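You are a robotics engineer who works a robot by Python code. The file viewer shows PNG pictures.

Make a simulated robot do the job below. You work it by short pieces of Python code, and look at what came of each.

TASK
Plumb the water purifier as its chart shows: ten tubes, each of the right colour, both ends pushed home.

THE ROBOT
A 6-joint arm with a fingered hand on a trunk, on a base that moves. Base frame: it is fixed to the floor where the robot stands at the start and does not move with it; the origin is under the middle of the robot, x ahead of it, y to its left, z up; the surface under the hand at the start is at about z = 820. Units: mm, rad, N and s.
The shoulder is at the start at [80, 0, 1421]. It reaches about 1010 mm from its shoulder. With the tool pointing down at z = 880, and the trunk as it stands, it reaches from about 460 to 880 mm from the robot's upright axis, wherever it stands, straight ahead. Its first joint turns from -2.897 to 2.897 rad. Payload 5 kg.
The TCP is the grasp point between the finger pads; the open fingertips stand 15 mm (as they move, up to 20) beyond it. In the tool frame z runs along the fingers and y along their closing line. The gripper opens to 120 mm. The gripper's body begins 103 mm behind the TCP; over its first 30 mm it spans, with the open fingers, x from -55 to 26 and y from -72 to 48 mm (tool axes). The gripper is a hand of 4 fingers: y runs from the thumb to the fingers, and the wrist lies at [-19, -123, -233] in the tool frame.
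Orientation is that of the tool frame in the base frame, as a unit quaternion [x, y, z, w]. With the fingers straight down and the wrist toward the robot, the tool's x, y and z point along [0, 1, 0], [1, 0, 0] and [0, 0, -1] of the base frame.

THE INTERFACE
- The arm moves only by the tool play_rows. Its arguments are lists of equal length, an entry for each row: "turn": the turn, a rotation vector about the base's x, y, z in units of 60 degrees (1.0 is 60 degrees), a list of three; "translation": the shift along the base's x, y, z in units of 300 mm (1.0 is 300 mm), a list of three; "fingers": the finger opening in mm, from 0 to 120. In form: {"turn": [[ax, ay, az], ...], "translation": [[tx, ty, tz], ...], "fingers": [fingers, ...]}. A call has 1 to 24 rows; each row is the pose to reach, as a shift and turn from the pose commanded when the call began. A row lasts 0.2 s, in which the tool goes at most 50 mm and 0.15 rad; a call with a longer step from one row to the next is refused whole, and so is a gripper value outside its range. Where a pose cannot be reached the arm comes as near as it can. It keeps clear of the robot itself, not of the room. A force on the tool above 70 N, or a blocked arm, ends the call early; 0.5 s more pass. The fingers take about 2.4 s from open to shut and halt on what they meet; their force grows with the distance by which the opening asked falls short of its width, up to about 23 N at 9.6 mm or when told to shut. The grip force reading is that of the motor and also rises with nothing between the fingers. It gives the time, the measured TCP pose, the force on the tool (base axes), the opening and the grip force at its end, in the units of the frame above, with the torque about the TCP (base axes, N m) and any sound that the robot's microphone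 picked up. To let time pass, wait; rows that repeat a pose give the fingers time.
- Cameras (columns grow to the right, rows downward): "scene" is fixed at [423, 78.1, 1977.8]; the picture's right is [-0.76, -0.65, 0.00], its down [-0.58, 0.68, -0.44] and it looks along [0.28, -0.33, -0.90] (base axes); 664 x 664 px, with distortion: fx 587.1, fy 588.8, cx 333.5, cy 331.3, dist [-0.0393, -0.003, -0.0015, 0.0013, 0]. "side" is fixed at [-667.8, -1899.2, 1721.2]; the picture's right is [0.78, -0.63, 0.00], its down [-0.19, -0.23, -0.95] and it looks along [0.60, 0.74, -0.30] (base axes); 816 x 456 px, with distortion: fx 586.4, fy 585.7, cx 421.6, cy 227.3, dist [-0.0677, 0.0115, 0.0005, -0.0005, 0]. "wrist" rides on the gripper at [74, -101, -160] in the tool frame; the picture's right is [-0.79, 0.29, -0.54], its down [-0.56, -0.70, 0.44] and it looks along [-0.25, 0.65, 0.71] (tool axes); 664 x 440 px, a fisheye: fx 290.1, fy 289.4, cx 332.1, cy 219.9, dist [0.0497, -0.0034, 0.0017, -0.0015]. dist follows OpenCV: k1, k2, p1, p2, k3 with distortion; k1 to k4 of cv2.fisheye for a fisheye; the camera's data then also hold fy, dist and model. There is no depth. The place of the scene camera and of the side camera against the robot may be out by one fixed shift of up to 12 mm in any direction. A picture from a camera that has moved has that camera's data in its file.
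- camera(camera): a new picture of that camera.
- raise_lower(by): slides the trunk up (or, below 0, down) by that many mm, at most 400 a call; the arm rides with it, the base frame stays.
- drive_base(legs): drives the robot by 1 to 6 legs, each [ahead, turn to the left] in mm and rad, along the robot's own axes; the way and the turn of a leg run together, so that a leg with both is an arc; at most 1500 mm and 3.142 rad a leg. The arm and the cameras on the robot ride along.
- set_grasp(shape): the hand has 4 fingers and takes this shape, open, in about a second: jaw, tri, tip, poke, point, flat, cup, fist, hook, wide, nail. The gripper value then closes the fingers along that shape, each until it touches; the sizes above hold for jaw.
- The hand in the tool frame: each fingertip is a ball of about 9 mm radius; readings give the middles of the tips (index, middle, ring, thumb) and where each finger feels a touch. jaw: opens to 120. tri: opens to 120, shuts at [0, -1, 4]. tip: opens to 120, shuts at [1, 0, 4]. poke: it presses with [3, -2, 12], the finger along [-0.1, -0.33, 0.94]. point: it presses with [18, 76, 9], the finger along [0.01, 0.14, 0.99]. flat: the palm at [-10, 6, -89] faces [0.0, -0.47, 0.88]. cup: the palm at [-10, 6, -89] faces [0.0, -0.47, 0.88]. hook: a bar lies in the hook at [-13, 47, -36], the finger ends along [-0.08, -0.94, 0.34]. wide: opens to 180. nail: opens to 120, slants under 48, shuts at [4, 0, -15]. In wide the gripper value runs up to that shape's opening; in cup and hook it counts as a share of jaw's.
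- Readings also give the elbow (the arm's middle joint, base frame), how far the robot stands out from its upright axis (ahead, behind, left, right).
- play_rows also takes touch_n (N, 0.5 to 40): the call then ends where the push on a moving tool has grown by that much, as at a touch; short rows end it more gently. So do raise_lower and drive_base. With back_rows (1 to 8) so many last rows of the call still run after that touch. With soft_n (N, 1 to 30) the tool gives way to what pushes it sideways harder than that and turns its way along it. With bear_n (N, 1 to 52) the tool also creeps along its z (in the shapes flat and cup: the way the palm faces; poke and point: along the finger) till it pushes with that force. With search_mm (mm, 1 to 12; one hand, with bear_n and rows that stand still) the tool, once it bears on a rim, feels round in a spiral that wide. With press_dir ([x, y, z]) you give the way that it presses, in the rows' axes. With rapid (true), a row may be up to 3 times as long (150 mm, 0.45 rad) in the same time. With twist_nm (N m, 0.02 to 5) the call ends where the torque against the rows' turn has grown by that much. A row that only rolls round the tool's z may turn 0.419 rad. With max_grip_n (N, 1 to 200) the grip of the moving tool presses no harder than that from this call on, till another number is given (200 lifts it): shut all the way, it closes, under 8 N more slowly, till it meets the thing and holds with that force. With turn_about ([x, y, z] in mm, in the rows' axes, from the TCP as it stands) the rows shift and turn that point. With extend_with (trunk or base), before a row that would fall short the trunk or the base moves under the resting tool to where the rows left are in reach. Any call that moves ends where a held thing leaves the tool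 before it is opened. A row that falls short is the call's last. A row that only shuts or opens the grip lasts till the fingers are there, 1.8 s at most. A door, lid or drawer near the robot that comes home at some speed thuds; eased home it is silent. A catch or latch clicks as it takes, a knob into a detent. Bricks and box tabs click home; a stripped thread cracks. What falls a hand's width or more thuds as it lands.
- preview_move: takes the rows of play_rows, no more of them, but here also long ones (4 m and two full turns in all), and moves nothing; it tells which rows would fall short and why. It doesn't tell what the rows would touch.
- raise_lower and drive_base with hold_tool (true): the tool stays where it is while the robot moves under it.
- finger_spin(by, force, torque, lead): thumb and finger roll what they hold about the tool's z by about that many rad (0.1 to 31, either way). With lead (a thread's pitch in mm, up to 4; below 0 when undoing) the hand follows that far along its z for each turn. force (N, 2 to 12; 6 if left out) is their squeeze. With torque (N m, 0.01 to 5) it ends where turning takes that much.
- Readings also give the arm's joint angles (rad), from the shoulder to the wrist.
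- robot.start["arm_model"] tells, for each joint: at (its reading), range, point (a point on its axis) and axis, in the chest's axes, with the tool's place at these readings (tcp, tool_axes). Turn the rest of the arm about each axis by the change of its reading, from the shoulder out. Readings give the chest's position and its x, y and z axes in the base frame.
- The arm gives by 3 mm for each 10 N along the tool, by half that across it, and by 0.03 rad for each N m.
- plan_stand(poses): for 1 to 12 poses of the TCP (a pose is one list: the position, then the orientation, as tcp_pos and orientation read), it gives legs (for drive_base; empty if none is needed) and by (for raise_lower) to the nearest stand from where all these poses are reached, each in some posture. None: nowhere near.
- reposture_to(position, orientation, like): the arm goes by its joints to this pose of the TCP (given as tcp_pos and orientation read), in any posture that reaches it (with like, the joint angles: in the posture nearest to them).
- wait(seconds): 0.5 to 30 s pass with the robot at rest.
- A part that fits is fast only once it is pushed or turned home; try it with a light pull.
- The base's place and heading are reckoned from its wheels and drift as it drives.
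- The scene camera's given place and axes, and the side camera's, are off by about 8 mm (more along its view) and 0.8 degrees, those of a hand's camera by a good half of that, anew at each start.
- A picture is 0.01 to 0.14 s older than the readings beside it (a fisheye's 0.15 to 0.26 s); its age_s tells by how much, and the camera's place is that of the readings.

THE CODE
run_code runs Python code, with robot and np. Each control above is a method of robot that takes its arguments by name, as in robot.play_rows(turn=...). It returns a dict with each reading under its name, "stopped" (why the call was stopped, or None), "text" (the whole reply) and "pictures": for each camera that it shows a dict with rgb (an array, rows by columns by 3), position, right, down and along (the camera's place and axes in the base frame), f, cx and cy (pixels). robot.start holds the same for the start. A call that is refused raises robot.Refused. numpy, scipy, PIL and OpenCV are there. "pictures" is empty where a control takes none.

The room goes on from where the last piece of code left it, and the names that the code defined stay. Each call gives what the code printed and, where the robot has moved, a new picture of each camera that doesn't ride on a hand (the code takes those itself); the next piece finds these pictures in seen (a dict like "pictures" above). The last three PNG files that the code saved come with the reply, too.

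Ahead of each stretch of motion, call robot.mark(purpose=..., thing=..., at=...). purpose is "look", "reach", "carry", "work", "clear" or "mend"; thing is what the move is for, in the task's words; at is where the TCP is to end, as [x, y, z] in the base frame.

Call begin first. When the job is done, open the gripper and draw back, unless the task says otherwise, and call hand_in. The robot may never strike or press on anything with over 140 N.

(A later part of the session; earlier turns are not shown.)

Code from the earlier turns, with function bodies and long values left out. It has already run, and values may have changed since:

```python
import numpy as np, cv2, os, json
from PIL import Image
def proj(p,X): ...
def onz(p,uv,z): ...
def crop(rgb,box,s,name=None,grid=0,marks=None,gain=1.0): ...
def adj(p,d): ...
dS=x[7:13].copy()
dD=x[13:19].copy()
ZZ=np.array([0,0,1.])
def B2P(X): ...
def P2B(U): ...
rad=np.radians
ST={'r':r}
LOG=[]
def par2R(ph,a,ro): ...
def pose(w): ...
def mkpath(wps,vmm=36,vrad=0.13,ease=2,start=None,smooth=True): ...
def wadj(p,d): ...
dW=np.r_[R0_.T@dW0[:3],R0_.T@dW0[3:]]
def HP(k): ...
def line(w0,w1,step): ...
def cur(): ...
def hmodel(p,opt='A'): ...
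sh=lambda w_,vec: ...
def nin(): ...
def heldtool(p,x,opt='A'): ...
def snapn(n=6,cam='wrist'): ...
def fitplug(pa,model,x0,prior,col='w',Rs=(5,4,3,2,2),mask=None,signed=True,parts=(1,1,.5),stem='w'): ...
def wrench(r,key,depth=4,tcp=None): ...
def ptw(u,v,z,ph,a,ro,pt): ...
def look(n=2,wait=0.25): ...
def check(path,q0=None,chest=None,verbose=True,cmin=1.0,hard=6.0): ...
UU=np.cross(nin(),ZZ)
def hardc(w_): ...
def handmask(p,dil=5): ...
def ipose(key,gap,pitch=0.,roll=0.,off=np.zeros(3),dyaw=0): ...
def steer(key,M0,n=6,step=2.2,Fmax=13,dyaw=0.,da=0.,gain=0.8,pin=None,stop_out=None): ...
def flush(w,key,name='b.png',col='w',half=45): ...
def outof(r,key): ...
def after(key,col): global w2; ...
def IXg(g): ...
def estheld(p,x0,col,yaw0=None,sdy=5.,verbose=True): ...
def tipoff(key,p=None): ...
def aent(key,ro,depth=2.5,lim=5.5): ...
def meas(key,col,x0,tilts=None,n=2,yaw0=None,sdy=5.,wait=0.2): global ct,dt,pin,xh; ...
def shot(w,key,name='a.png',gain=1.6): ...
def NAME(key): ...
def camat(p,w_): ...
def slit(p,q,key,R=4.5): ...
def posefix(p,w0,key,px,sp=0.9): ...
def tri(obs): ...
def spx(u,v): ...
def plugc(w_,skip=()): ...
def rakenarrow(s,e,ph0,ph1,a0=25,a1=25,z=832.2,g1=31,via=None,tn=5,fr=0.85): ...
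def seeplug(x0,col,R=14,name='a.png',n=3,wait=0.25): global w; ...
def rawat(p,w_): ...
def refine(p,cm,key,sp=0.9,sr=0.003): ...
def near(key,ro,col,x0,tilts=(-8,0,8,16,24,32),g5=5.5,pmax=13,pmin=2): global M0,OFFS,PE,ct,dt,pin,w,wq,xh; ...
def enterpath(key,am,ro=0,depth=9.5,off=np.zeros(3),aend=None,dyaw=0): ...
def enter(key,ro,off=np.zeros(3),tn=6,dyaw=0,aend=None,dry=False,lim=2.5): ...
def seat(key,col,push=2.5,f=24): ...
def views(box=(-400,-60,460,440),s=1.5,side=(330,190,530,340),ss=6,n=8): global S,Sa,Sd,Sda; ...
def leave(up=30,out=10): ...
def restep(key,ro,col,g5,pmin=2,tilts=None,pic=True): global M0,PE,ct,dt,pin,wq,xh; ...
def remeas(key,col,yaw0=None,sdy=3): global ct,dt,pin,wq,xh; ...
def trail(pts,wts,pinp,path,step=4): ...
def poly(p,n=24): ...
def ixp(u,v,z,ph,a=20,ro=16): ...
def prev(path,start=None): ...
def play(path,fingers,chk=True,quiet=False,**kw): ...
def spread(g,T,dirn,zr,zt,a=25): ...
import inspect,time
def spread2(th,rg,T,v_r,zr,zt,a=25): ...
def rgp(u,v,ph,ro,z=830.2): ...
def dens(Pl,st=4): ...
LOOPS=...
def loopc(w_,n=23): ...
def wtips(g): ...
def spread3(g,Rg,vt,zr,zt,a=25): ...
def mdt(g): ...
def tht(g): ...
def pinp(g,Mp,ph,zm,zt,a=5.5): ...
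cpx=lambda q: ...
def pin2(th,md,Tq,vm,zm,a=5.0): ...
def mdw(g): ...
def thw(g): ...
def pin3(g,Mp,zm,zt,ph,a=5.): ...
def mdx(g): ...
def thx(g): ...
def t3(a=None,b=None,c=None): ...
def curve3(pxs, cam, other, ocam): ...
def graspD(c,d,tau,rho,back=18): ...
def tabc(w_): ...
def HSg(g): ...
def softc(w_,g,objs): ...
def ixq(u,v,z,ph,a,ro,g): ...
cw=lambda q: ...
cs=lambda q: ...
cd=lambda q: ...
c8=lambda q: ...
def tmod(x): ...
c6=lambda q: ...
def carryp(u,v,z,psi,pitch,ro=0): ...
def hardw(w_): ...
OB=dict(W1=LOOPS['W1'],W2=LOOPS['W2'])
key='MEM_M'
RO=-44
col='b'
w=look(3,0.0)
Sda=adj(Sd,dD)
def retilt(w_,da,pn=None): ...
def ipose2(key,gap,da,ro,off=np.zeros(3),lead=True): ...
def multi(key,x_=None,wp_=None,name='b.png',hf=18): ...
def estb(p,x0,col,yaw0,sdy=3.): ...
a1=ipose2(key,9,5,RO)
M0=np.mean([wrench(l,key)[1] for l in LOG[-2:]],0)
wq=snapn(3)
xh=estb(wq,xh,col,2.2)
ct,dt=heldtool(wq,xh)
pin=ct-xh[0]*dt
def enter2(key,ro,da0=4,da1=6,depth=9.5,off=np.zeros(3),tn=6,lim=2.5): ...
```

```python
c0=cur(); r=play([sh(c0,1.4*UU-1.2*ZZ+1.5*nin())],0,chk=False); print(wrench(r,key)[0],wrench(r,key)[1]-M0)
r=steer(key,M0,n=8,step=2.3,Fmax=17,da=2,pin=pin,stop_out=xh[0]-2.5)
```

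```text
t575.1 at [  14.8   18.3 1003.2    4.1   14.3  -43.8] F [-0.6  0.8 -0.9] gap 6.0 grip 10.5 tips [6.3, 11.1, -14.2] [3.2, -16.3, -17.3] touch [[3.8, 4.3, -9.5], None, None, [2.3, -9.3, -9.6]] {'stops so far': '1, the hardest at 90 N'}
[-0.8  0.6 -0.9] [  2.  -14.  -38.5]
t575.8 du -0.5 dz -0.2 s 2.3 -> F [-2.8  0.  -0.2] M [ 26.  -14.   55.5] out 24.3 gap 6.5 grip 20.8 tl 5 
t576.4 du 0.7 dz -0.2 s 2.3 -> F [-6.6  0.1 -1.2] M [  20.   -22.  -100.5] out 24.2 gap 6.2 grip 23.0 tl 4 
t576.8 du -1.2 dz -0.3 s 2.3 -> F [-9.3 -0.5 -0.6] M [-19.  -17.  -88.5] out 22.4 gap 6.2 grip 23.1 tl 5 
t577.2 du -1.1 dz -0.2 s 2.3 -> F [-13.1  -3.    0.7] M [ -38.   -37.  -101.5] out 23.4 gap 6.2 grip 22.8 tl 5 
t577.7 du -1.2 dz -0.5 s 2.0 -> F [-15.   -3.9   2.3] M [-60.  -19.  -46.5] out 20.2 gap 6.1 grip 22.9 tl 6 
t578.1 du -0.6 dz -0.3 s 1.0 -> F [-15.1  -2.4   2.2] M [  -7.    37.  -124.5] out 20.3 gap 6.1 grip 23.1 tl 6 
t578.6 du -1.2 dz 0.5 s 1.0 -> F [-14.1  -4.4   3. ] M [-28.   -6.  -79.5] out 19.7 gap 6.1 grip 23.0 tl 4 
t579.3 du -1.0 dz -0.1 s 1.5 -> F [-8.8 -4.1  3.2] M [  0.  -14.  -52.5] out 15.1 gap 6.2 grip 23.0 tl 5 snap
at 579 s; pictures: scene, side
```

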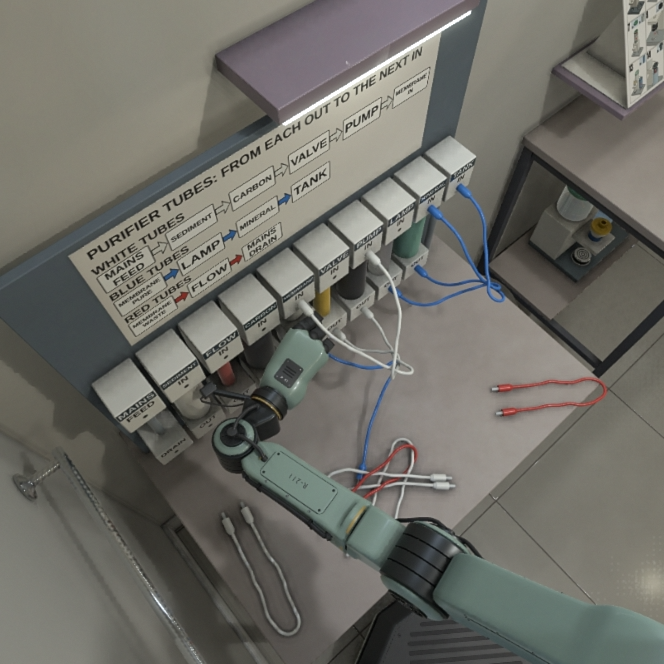

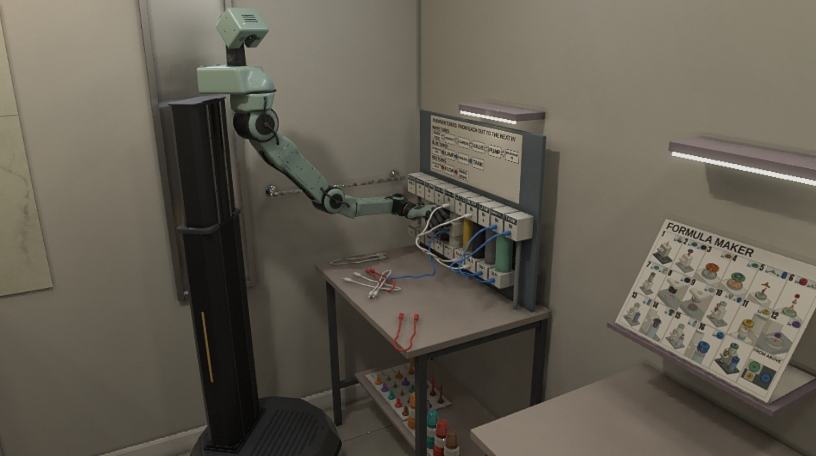

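```python
print(hardw(cur()))
r=seat(key,'b')
w=look(2,0.1); flush(w,key,name='a.png',col='b');
views(box=(-380,-30,300,430),s=1.7,side=(340,200,480,310),ss=8,n=8)
```

```text
4(0)
t579.7 at [  13.1    5.8 1002.7    3.6   17.   -44. ] F [ 2.8 14.6  2.7] gap 6.7 grip 22.9 tips [5.3, 10.6, -13.6] [3.0, -14.6, -16.9] touch [[5.8, 5.6, -10.0], None, None, [1.4, -8.2, -12.1]] {'stops so far': '1, the hardest at 90 N'}
t580.4 at [  11.6    8.9 1002.2    3.8   17.   -43.9] F [ 5.  -9.1  1.8] gap 5.7 grip 23.2 tips [5.3, 10.6, -13.6] [5.8, -15.3, -16.7] touch [[8.6, 6.1, -8.6], None, None, [3.6, -9.5, -10.2]] {'stops so far': '1, the hardest at 90 N'}
t581.1 at [  10.3    8.6 1002.7    4.    16.8  -44. ] F [1.7 0.6 1.9] gap 8.6 grip 0.1 tips [5.2, 13.0, -13.8] [5.4, -16.4, -17.2] touch [[4.3, 6.4, -11.1], None, None, None] {'stops so far': '1, the hardest at 90 N'}
t581.8 at [  11.4    8.3 1002.3    4.    16.8  -44. ] F [0.3 0.5 0.4] mean [0.1 0.1 0.3] gap 25.2 grip 0.0 tips [4.4, 21.8, -14.2] [4.5, -22.5, -16.1] {'stops so far': '1, the hardest at 90 N'}
MEM_M pushed -14.5 pulled 9.1 out at pull 16.4
true [ 10.2   8.6 999.5   4.2  16.7 -44. ] cmd [  10.6    7.  1002.1    4.    16.4  -43.8] holes 0
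MEM_M shoulder stands out by 0.1 [-0.1  0.1 -1.4  0.4  2.4] 0.81 72.0
at 582 s; pictures: scene, side, a.png, b.png, c.png
```

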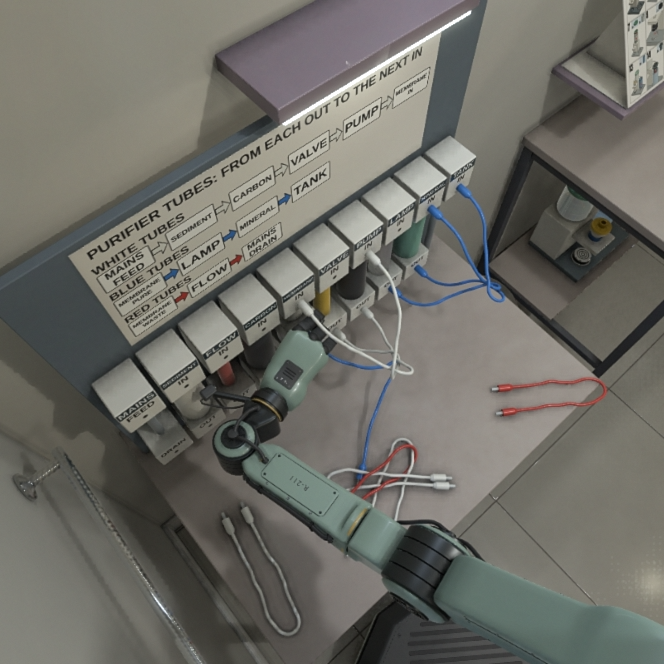

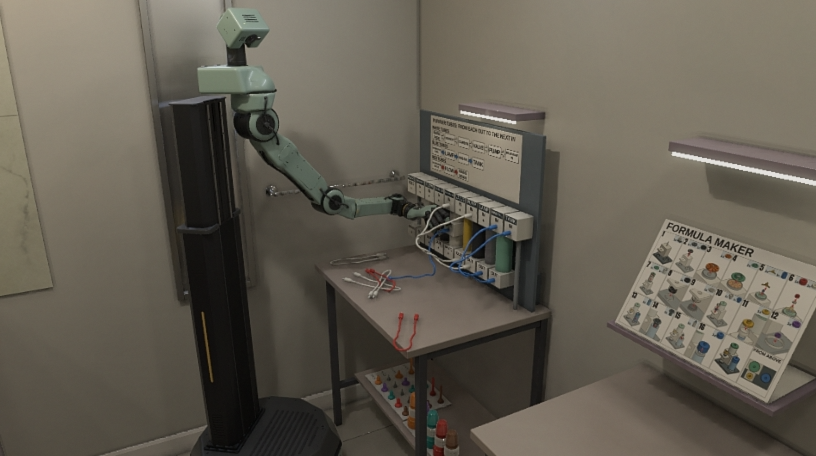

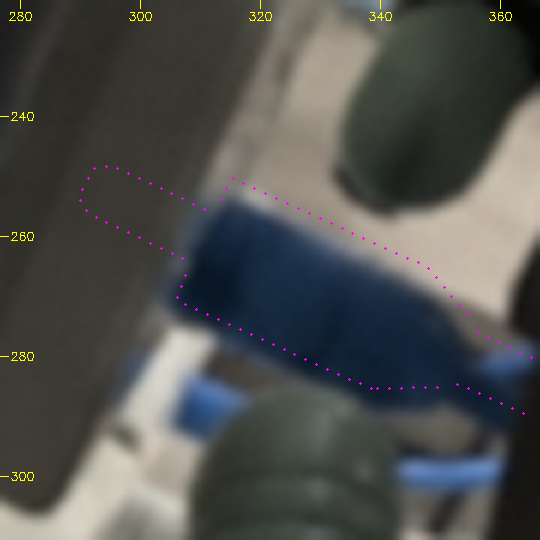

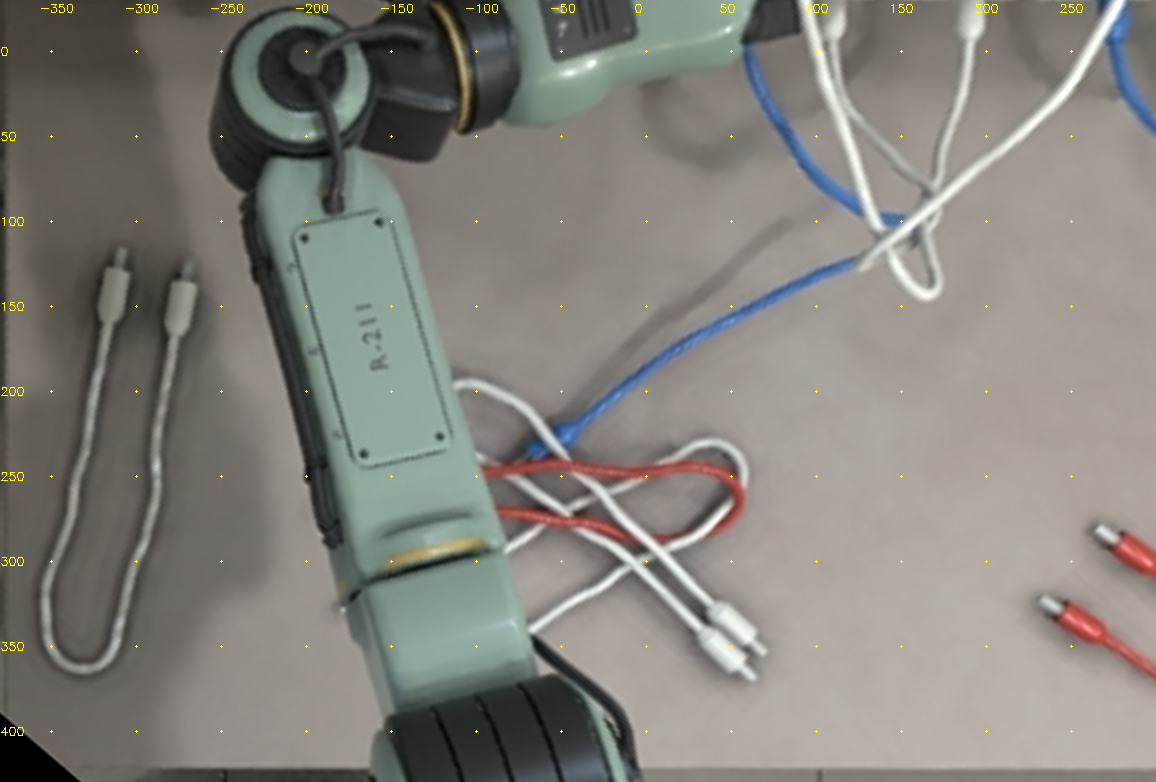

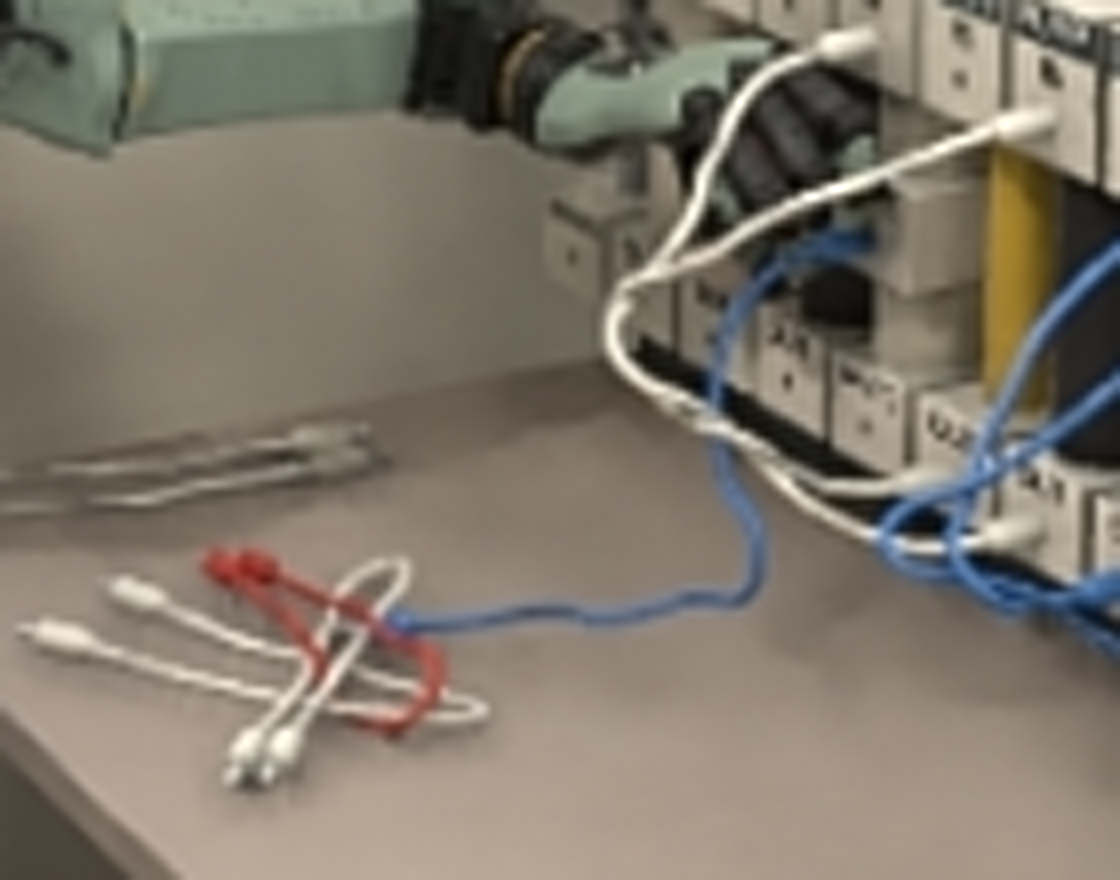

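```python
LOOPS['B3']=dens([(3,22,1009),(10,55,995),(35,90,950),(80,108,895),(135,112,855),(60,150,840),(-20,198,828)])
OB=dict(W1=LOOPS['W1'],W2=LOOPS['W2'],B3=LOOPS['B3'][:-45])
c0=cur(); R_=par2R(*c0[3:]); L1=sh(c0,-12*R_[:,2]-14*nin()); L2=sh(c0,-48*R_[:,2]-38*nin())
H=ixp(-18,197,852,70,8,18)
wp=[L1,L2,[-90,130,1000,25,18,-20],[-60,215,925,62,10,12],H]
pth=mkpath(wp,vmm=36,vrad=0.14); print(len(pth))
for i,x in enumerate(pth): 
    if i<5 or i%3==0: print(x.round(0),hardw(x),softc(x,30 if i<5 else 70,OB))
for q in [(12,172),(5,135),(-15,118)]: x=ixp(*q,835,70,8,18); print(softc(x,70,OB))
check(pth)
```

```text
16
[   6.   16. 1007.    4.   16.  -44.] 14(0) W1:113(20) W2:18(15) B3:13(24) tab 158 hard 14
[  -3.   34. 1017.    4.   16.  -44.] 21(0) W1:117(20) W2:2(15) B3:24(24) tab 168 hard 21
[ -21.   59. 1028.    6.   17.  -42.] 49(0) W1:128(20) W2:6(15) B3:48(23) tab 180 hard 49
[ -41.   81. 1024.   10.   17.  -37.] 88(0) W1:133(20) W2:27(15) B3:61(23) tab 180 hard 88
[ -58.   98. 1016.   15.   17.  -31.] 112(9) W1:135(20) W2:43(15) B3:67(16) tab 177 hard 112
[-77. 129. 997.  26.  17. -20.] 137(9) W1:128(20) W2:59(15) B3:63(23) tab 150 hard 137
[-76. 171. 964.  43.  14.  -5.] 159(9) W1:103(20) W2:77(15) B3:74(16) tab 128 hard 159
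[-56. 210. 920.  60.  10.  10.] 157(11) W1:68(11) W2:68(11) B3:67(15) tab 80 hard 157
[-31. 236. 868.  70.   8.  18.] 102(11) W1:55(11) W2:66(11) B3:82(15) tab 22 hard 102
W1:27(11) W2:40(8) B3:48(9) tab 5 hard 85
W1:27(8) W2:34(6) B3:17(10) tab 5 hard 85
W1:45(6) W2:39(4) B3:12(11) tab 5 hard 85
rows 16 ik True margin (0.43, 4, 2) hard (13.6, 0, 'front', 0) fingers (14.4, 16, 'front', 0) dq 0.21 q_end [ 0.33  0.05  1.81  0.06 -1.51  0.23]
at 582 s; pictures: none, as the robot has not moved
```

```python
L2=sh(c0,-48*R_[:,2]-30*nin()-8*UU-8*ZZ); wp[1]=L2; pth=mkpath(wp,vmm=36,vrad=0.14)
robot.mark(purpose='reach',thing='blue tube: cord behind the second plug',at=P2B(H[:3]).tolist())
fs=[26.]*5+[min(70.,26.+9*(i+1)) for i in range(len(pth)-5)]
r=play(pth,fs)
w=look(4,0.25); pa=w['cam']; t,Rm=pose(w['true']); T=np.array(w['r']['fingertips']); print([B2P(t+Rm@x).round(1) for x in T[[0,3]]])
Image.fromarray(crop(w['rgb'],(230,150,450,370),5,gain=1.5)).save('a.png')
views(box=(-250,60,250,430),s=2.2,side=(340,240,460,310),ss=10,n=10)
```

```text
rows 16 ik True margin (0.43, 4, 2) hard (13.3, 0, 'front', 0) fingers (14.2, 16, 'front', 0) dq 0.21 q_end [ 0.33  0.05  1.81  0.06 -1.51  0.23]
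t585.4 at [-31.2 238.9 869.2  70.1   8.4  18. ] F [-0.2  0.3 -0.2] gap 70.5 grip 0.0 tips [0.1, 44.1, 3.0] [1.0, -45.0, 3.0] {'stops so far': '1, the hardest at 90 N'}
true [-31.7 236.6 869.   70.3   8.7  17.5] cmd [-31.3 235.7 868.4  70.    8.   18. ] holes 0
[array([-18.3, 197.7, 852.9]), array([-47.8, 277.3, 879.8])]
at 585 s; pictures: scene, side, a.png, b.png, c.png
```

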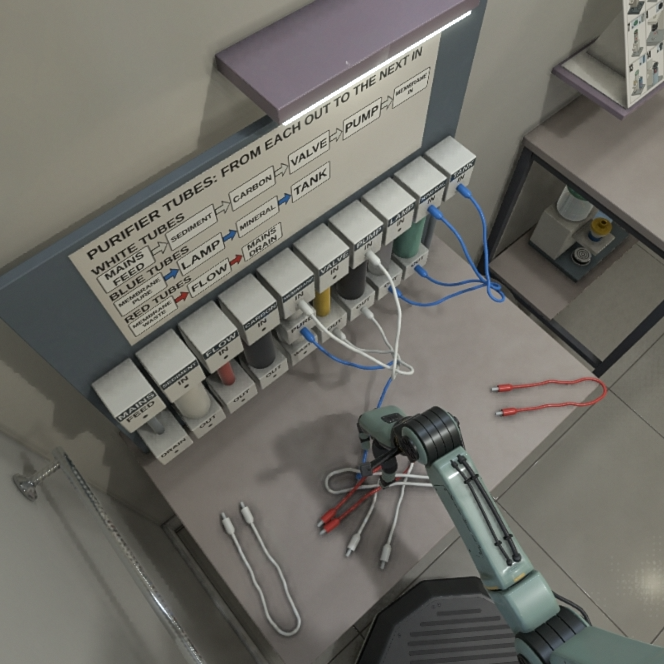

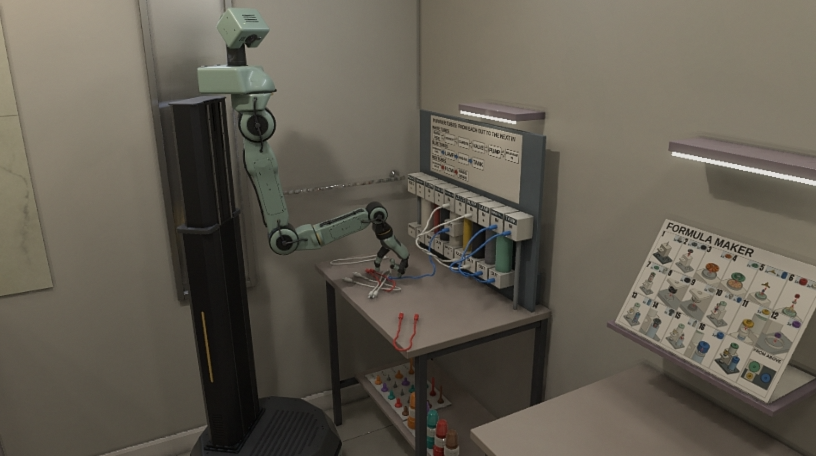

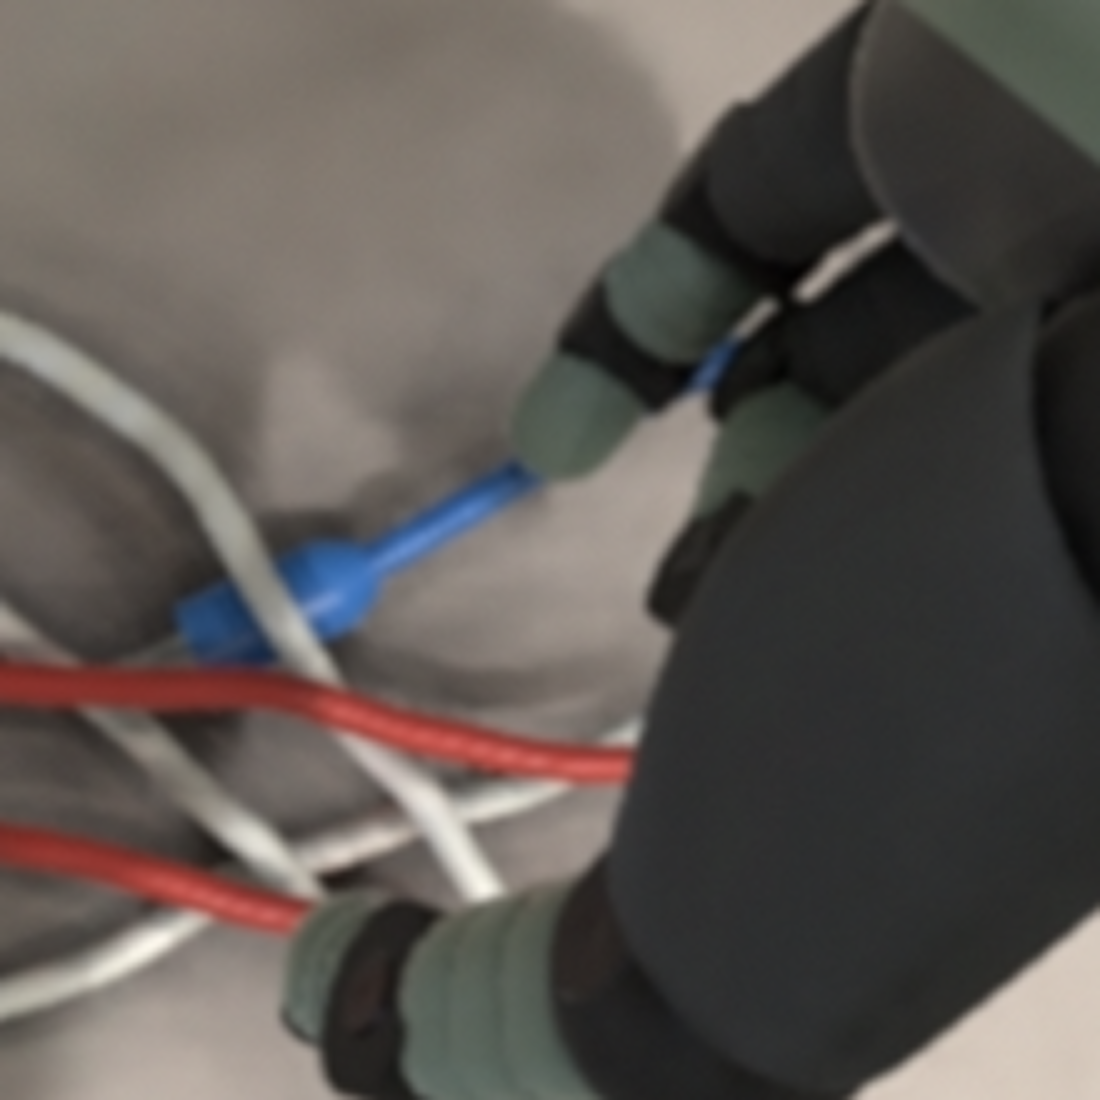

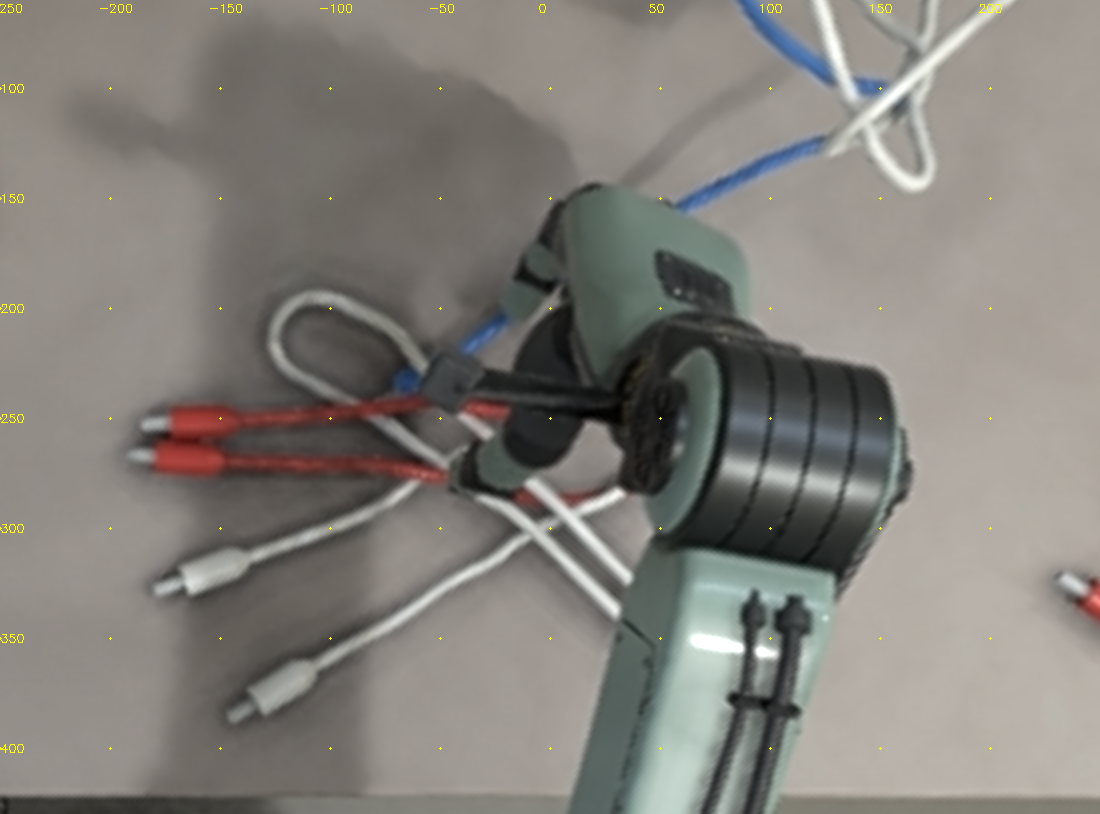

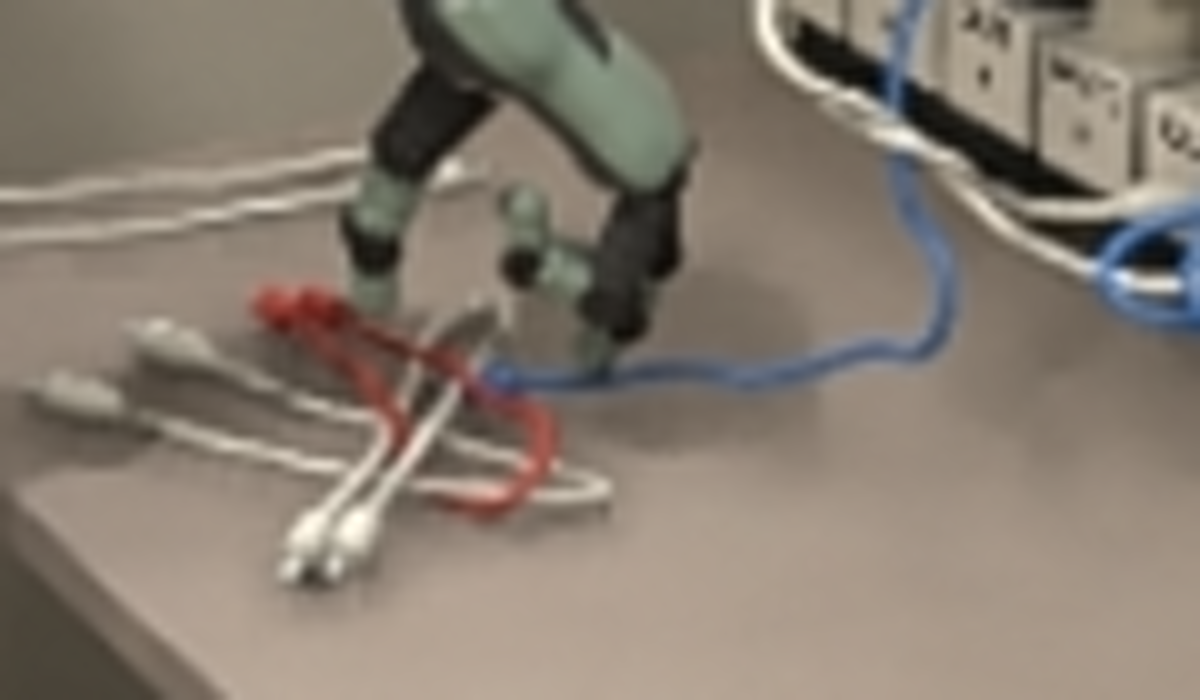

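```python
c5=lambda q:(np.array(q,float)+.5)/5-.5+[230,150]; cd10=lambda q:(np.array(q,float)+.5)/10-.5+[340,240]
sidec=cd10([(490,378),(540,382),(600,380),(670,369),(745,381),(800,370),(865,350),(920,350)])
print(curve3(c5([(378,560),(440,525),(520,478),(712,368)]),pa,sidec,Sda))
for z in (824,830,835): print(z,B2P(onz(pa,c5([(378,560),(440,525),(520,478),(712,368)]),z)).round(1).tolist())
```

```text
[[-41. 219. 834.   0.]
 [-32. 212. 835.   0.]
 [-21. 203. 838.   0.]
 [  7. 183. 849.   0.]]
824 [[-39.2, 217.3, 824.0], [-29.4, 210.0, 824.0], [-16.2, 199.8, 824.0], [18.6, 173.5, 824.0]]
830 [[-40.4, 218.4, 830.0], [-30.9, 211.2, 830.0], [-18.1, 201.3, 830.0], [15.8, 175.8, 830.0]]
835 [[-41.5, 219.3, 835.0], [-32.2, 212.3, 835.0], [-19.7, 202.6, 835.0], [13.5, 177.6, 835.0]]
at 585 s; pictures: none, as the robot has not moved
```

```python
ST['cmd']=w['true'].copy()
def ixb(u,v,z): return ptw(u,v,z,70,8.5,17.7,np.array([0.1,44.1,3.]))
robot.mark(purpose='work',thing='blue tube: drag its second plug clear',at=P2B(ixb(-12,120,835)[:3]).tolist())
r=play(np.r_[[ixb(-18,200.5,851)],line(ixb(-18,200.5,851),ixb(-17.5,200.2,840),3.5),line(ixb(-17.5,200.2,840),ixb(-17.5,200.2,831),1.3)],70,touch_n=3,chk=False)
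t,Rm=pose(cur()); q0=B2P(t+Rm@np.array([0.1,44.1,3.])); print(q0.round(1),r['stopped'] is not None,r.get('touch'))
```

```text
t588.0 at [-31.3 239.7 852.4  69.7   7.9  18. ] F [0.  0.1 1.1] gap 70.5 grip 0.0 tips [-0.2, 42.8, 2.7] [0.2, -44.1, 3.3] STOP stopped in row 11: the force on the tool changed by as much as was asked; the commanded pose now lies on the r {'stops so far': '1, the hardest at 90 N'}
[-17.5 201.1 835.9] True None
at 588 s; pictures: scene, side
```

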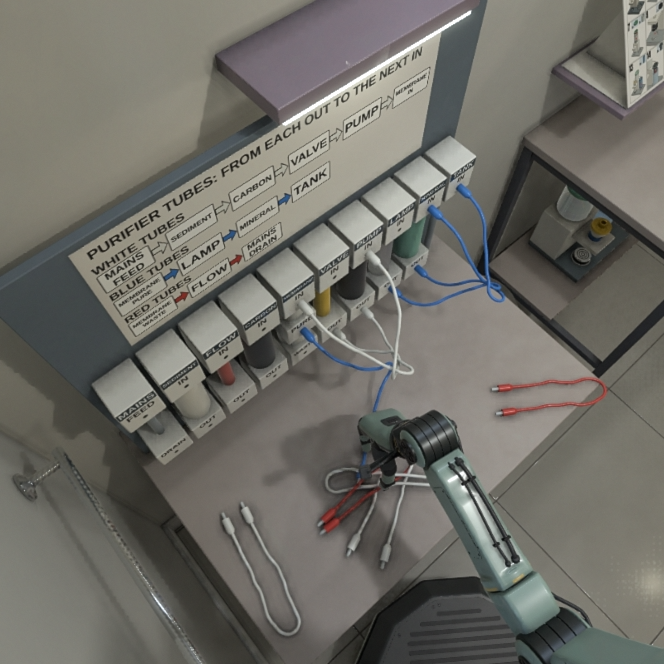

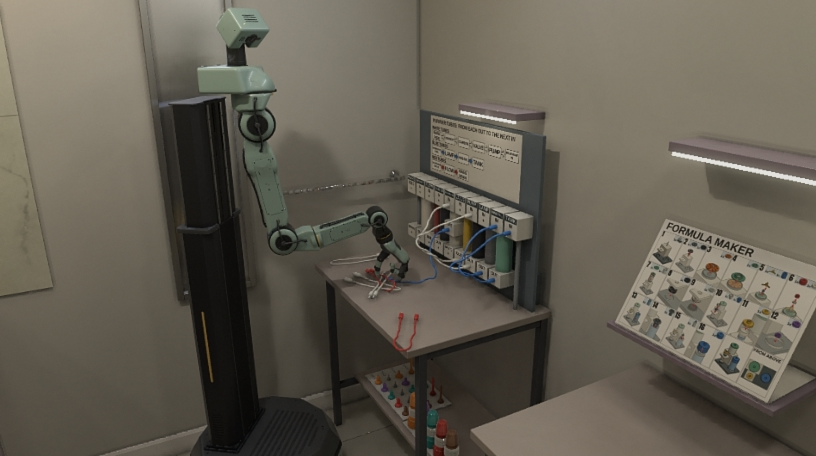

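```python
c0=cur(); dz=-1.6
pth=[c0+[0,0,dz,0,0,0]]+[c0+[k*0.79,-k*0.61,dz,0,0,0] for k in (5,13,23,33,42,47)]
r=play(pth,70,chk=False)
w=look(3,0.2); pa=w['cam']; Image.fromarray(crop(w['rgb'],(200,150,450,370),4.5,gain=1.5)).save('a.png')
views(box=(-250,60,250,430),s=2.0,side=(340,240,460,310),ss=9,n=6)
```

```text
t589.9 at [  6.7 210.4 851.   70.    8.   17.9] F [-2.1  0.8  3.5] gap 70.5 grip 0.0 tips [-0.2, 42.8, 2.7] [0.2, -44.1, 3.3] {'stops so far': '1, the hardest at 90 N'}
true [  5.7 210.9 851.1  70.    8.3  17.8] cmd [  5.9 211.  850.8  69.7   7.9  18. ] holes 0
at 591 s; pictures: scene, side, a.png, b.png, c.png
```

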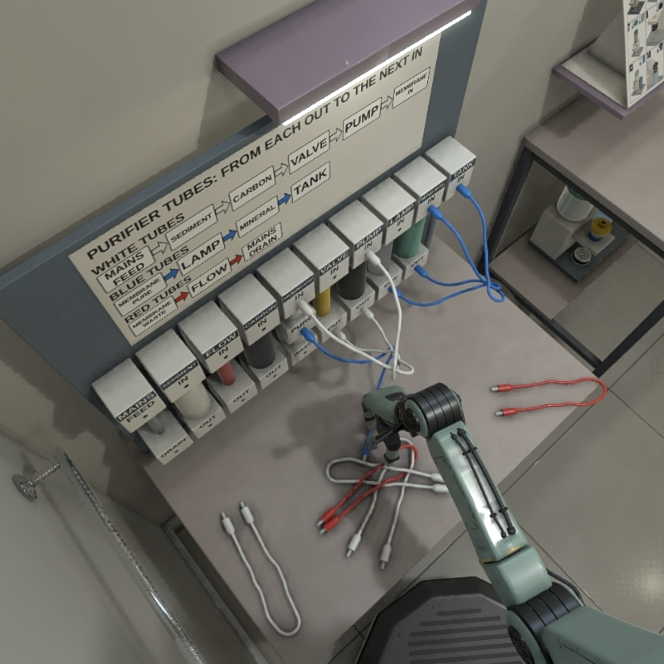

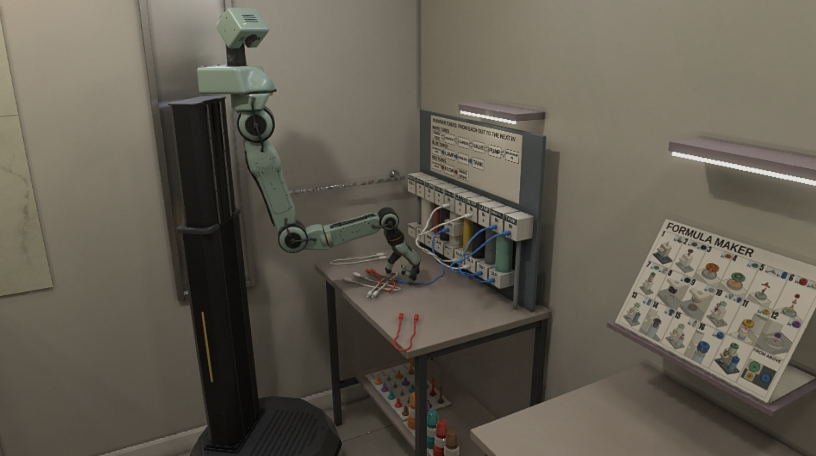

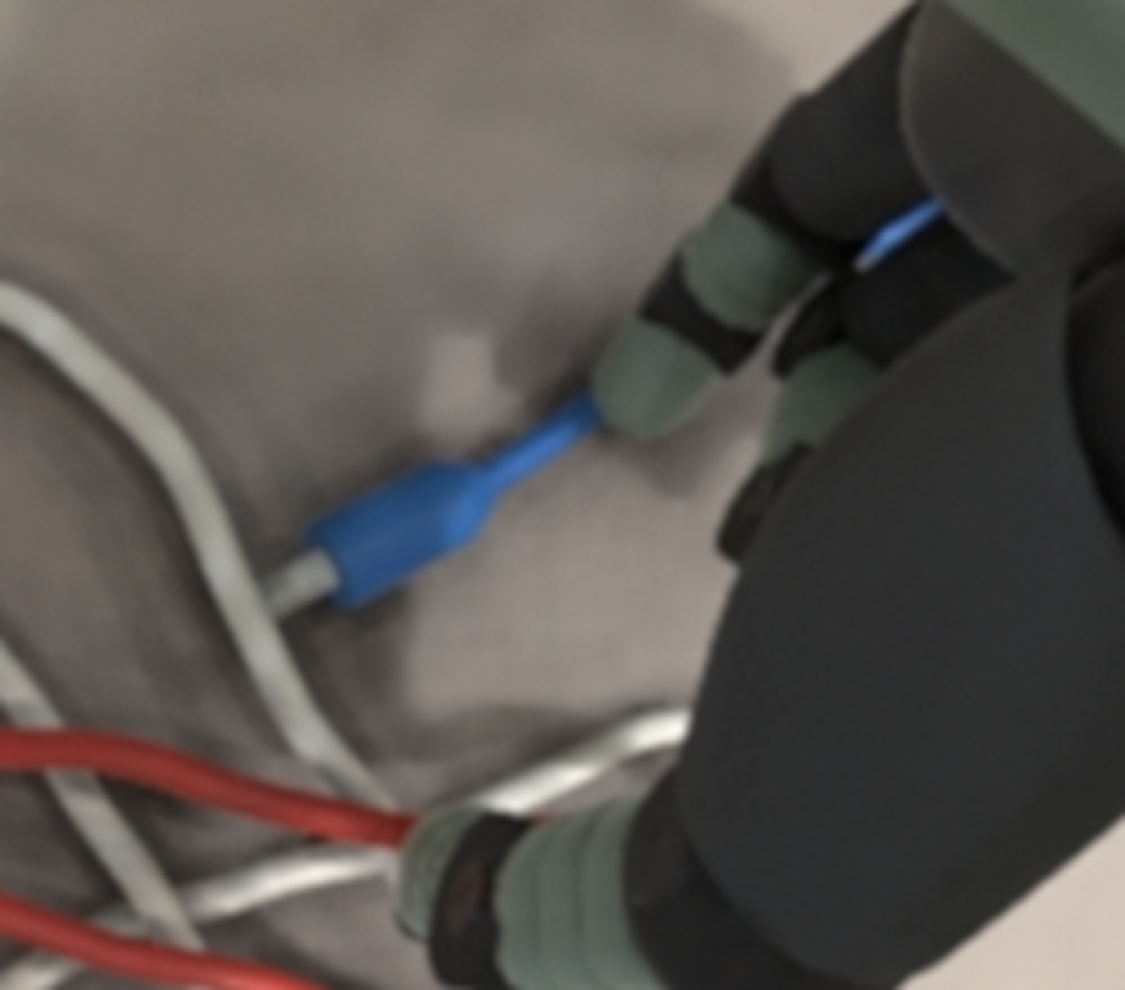

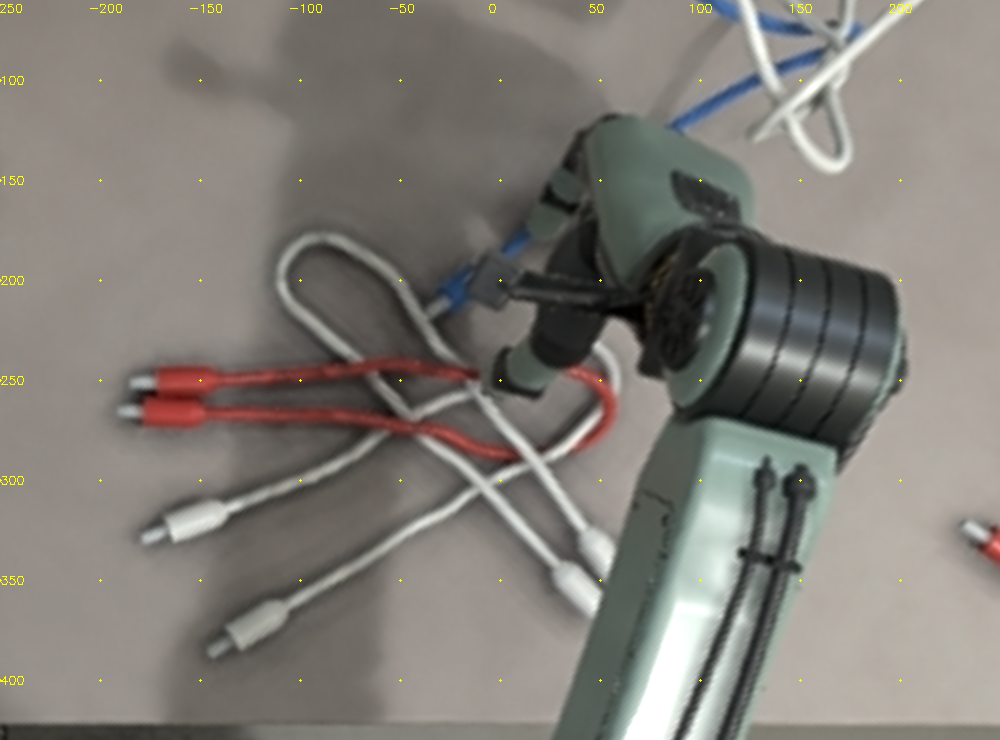

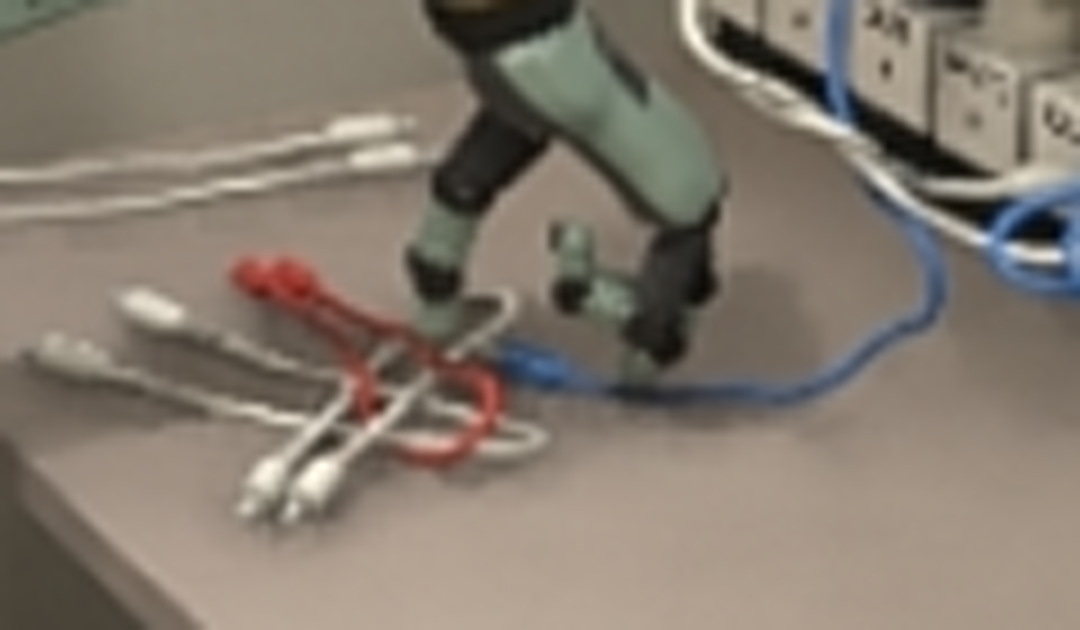

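```python
c0=cur(); t,Rm=pose(c0); q0=B2P(t+Rm@np.array([0.1,44.1,3.])); print(q0.round(1))
rel=lambda u,v,dz=0:c0+[u-q0[0],v-q0[1],dz,0,0,0]
pth=mkpath([rel(28,162),rel(22,128),rel(-5,106),rel(-28,102)],vmm=14,ease=1)
pth=np.r_[pth,[rel(-28,102,4),rel(-29,101,14),rel(-32,99,24)]]
print([softc(x,70,OB) for x in pth[::3]])
r=play(pth,70,chk=False)
w=look(3,0.4); pa=w['cam']; Image.fromarray(crop(w['rgb'],(200,150,450,370),4.5,gain=1.5)).save('a.png')
views(box=(-250,0,250,430),s=2.0,side=(340,220,470,310),ss=9,n=6)
```

```text
[ 19.6 172.4 834.3]
['W1:18(11) W2:31(8) B3:40(9) tab 5 hard 84', 'W1:13(6) W2:20(6) B3:7(9) tab 5 hard 84', 'W1:41(6) W2:29(4) B3:-0(11) tab 5 hard 84', 'W1:60(6) W2:42(4) B3:6(11) tab 9 hard 80']
t593.5 at [-44.2 138.6 874.5  69.7   7.8  18.1] F [-0.4 -0.4  0.6] gap 70.4 grip 0.0 tips [0.3, 43.5, 3.0] [-0.4, -44.7, 3.4] {'stops so far': '1, the hardest at 90 N'}
true [-45.3 140.  873.4  70.    7.9  18. ] cmd [-45.8 137.6 874.8  69.7   7.9  18. ] holes 4
at 594 s; pictures: scene, side, a.png, b.png, c.png
```

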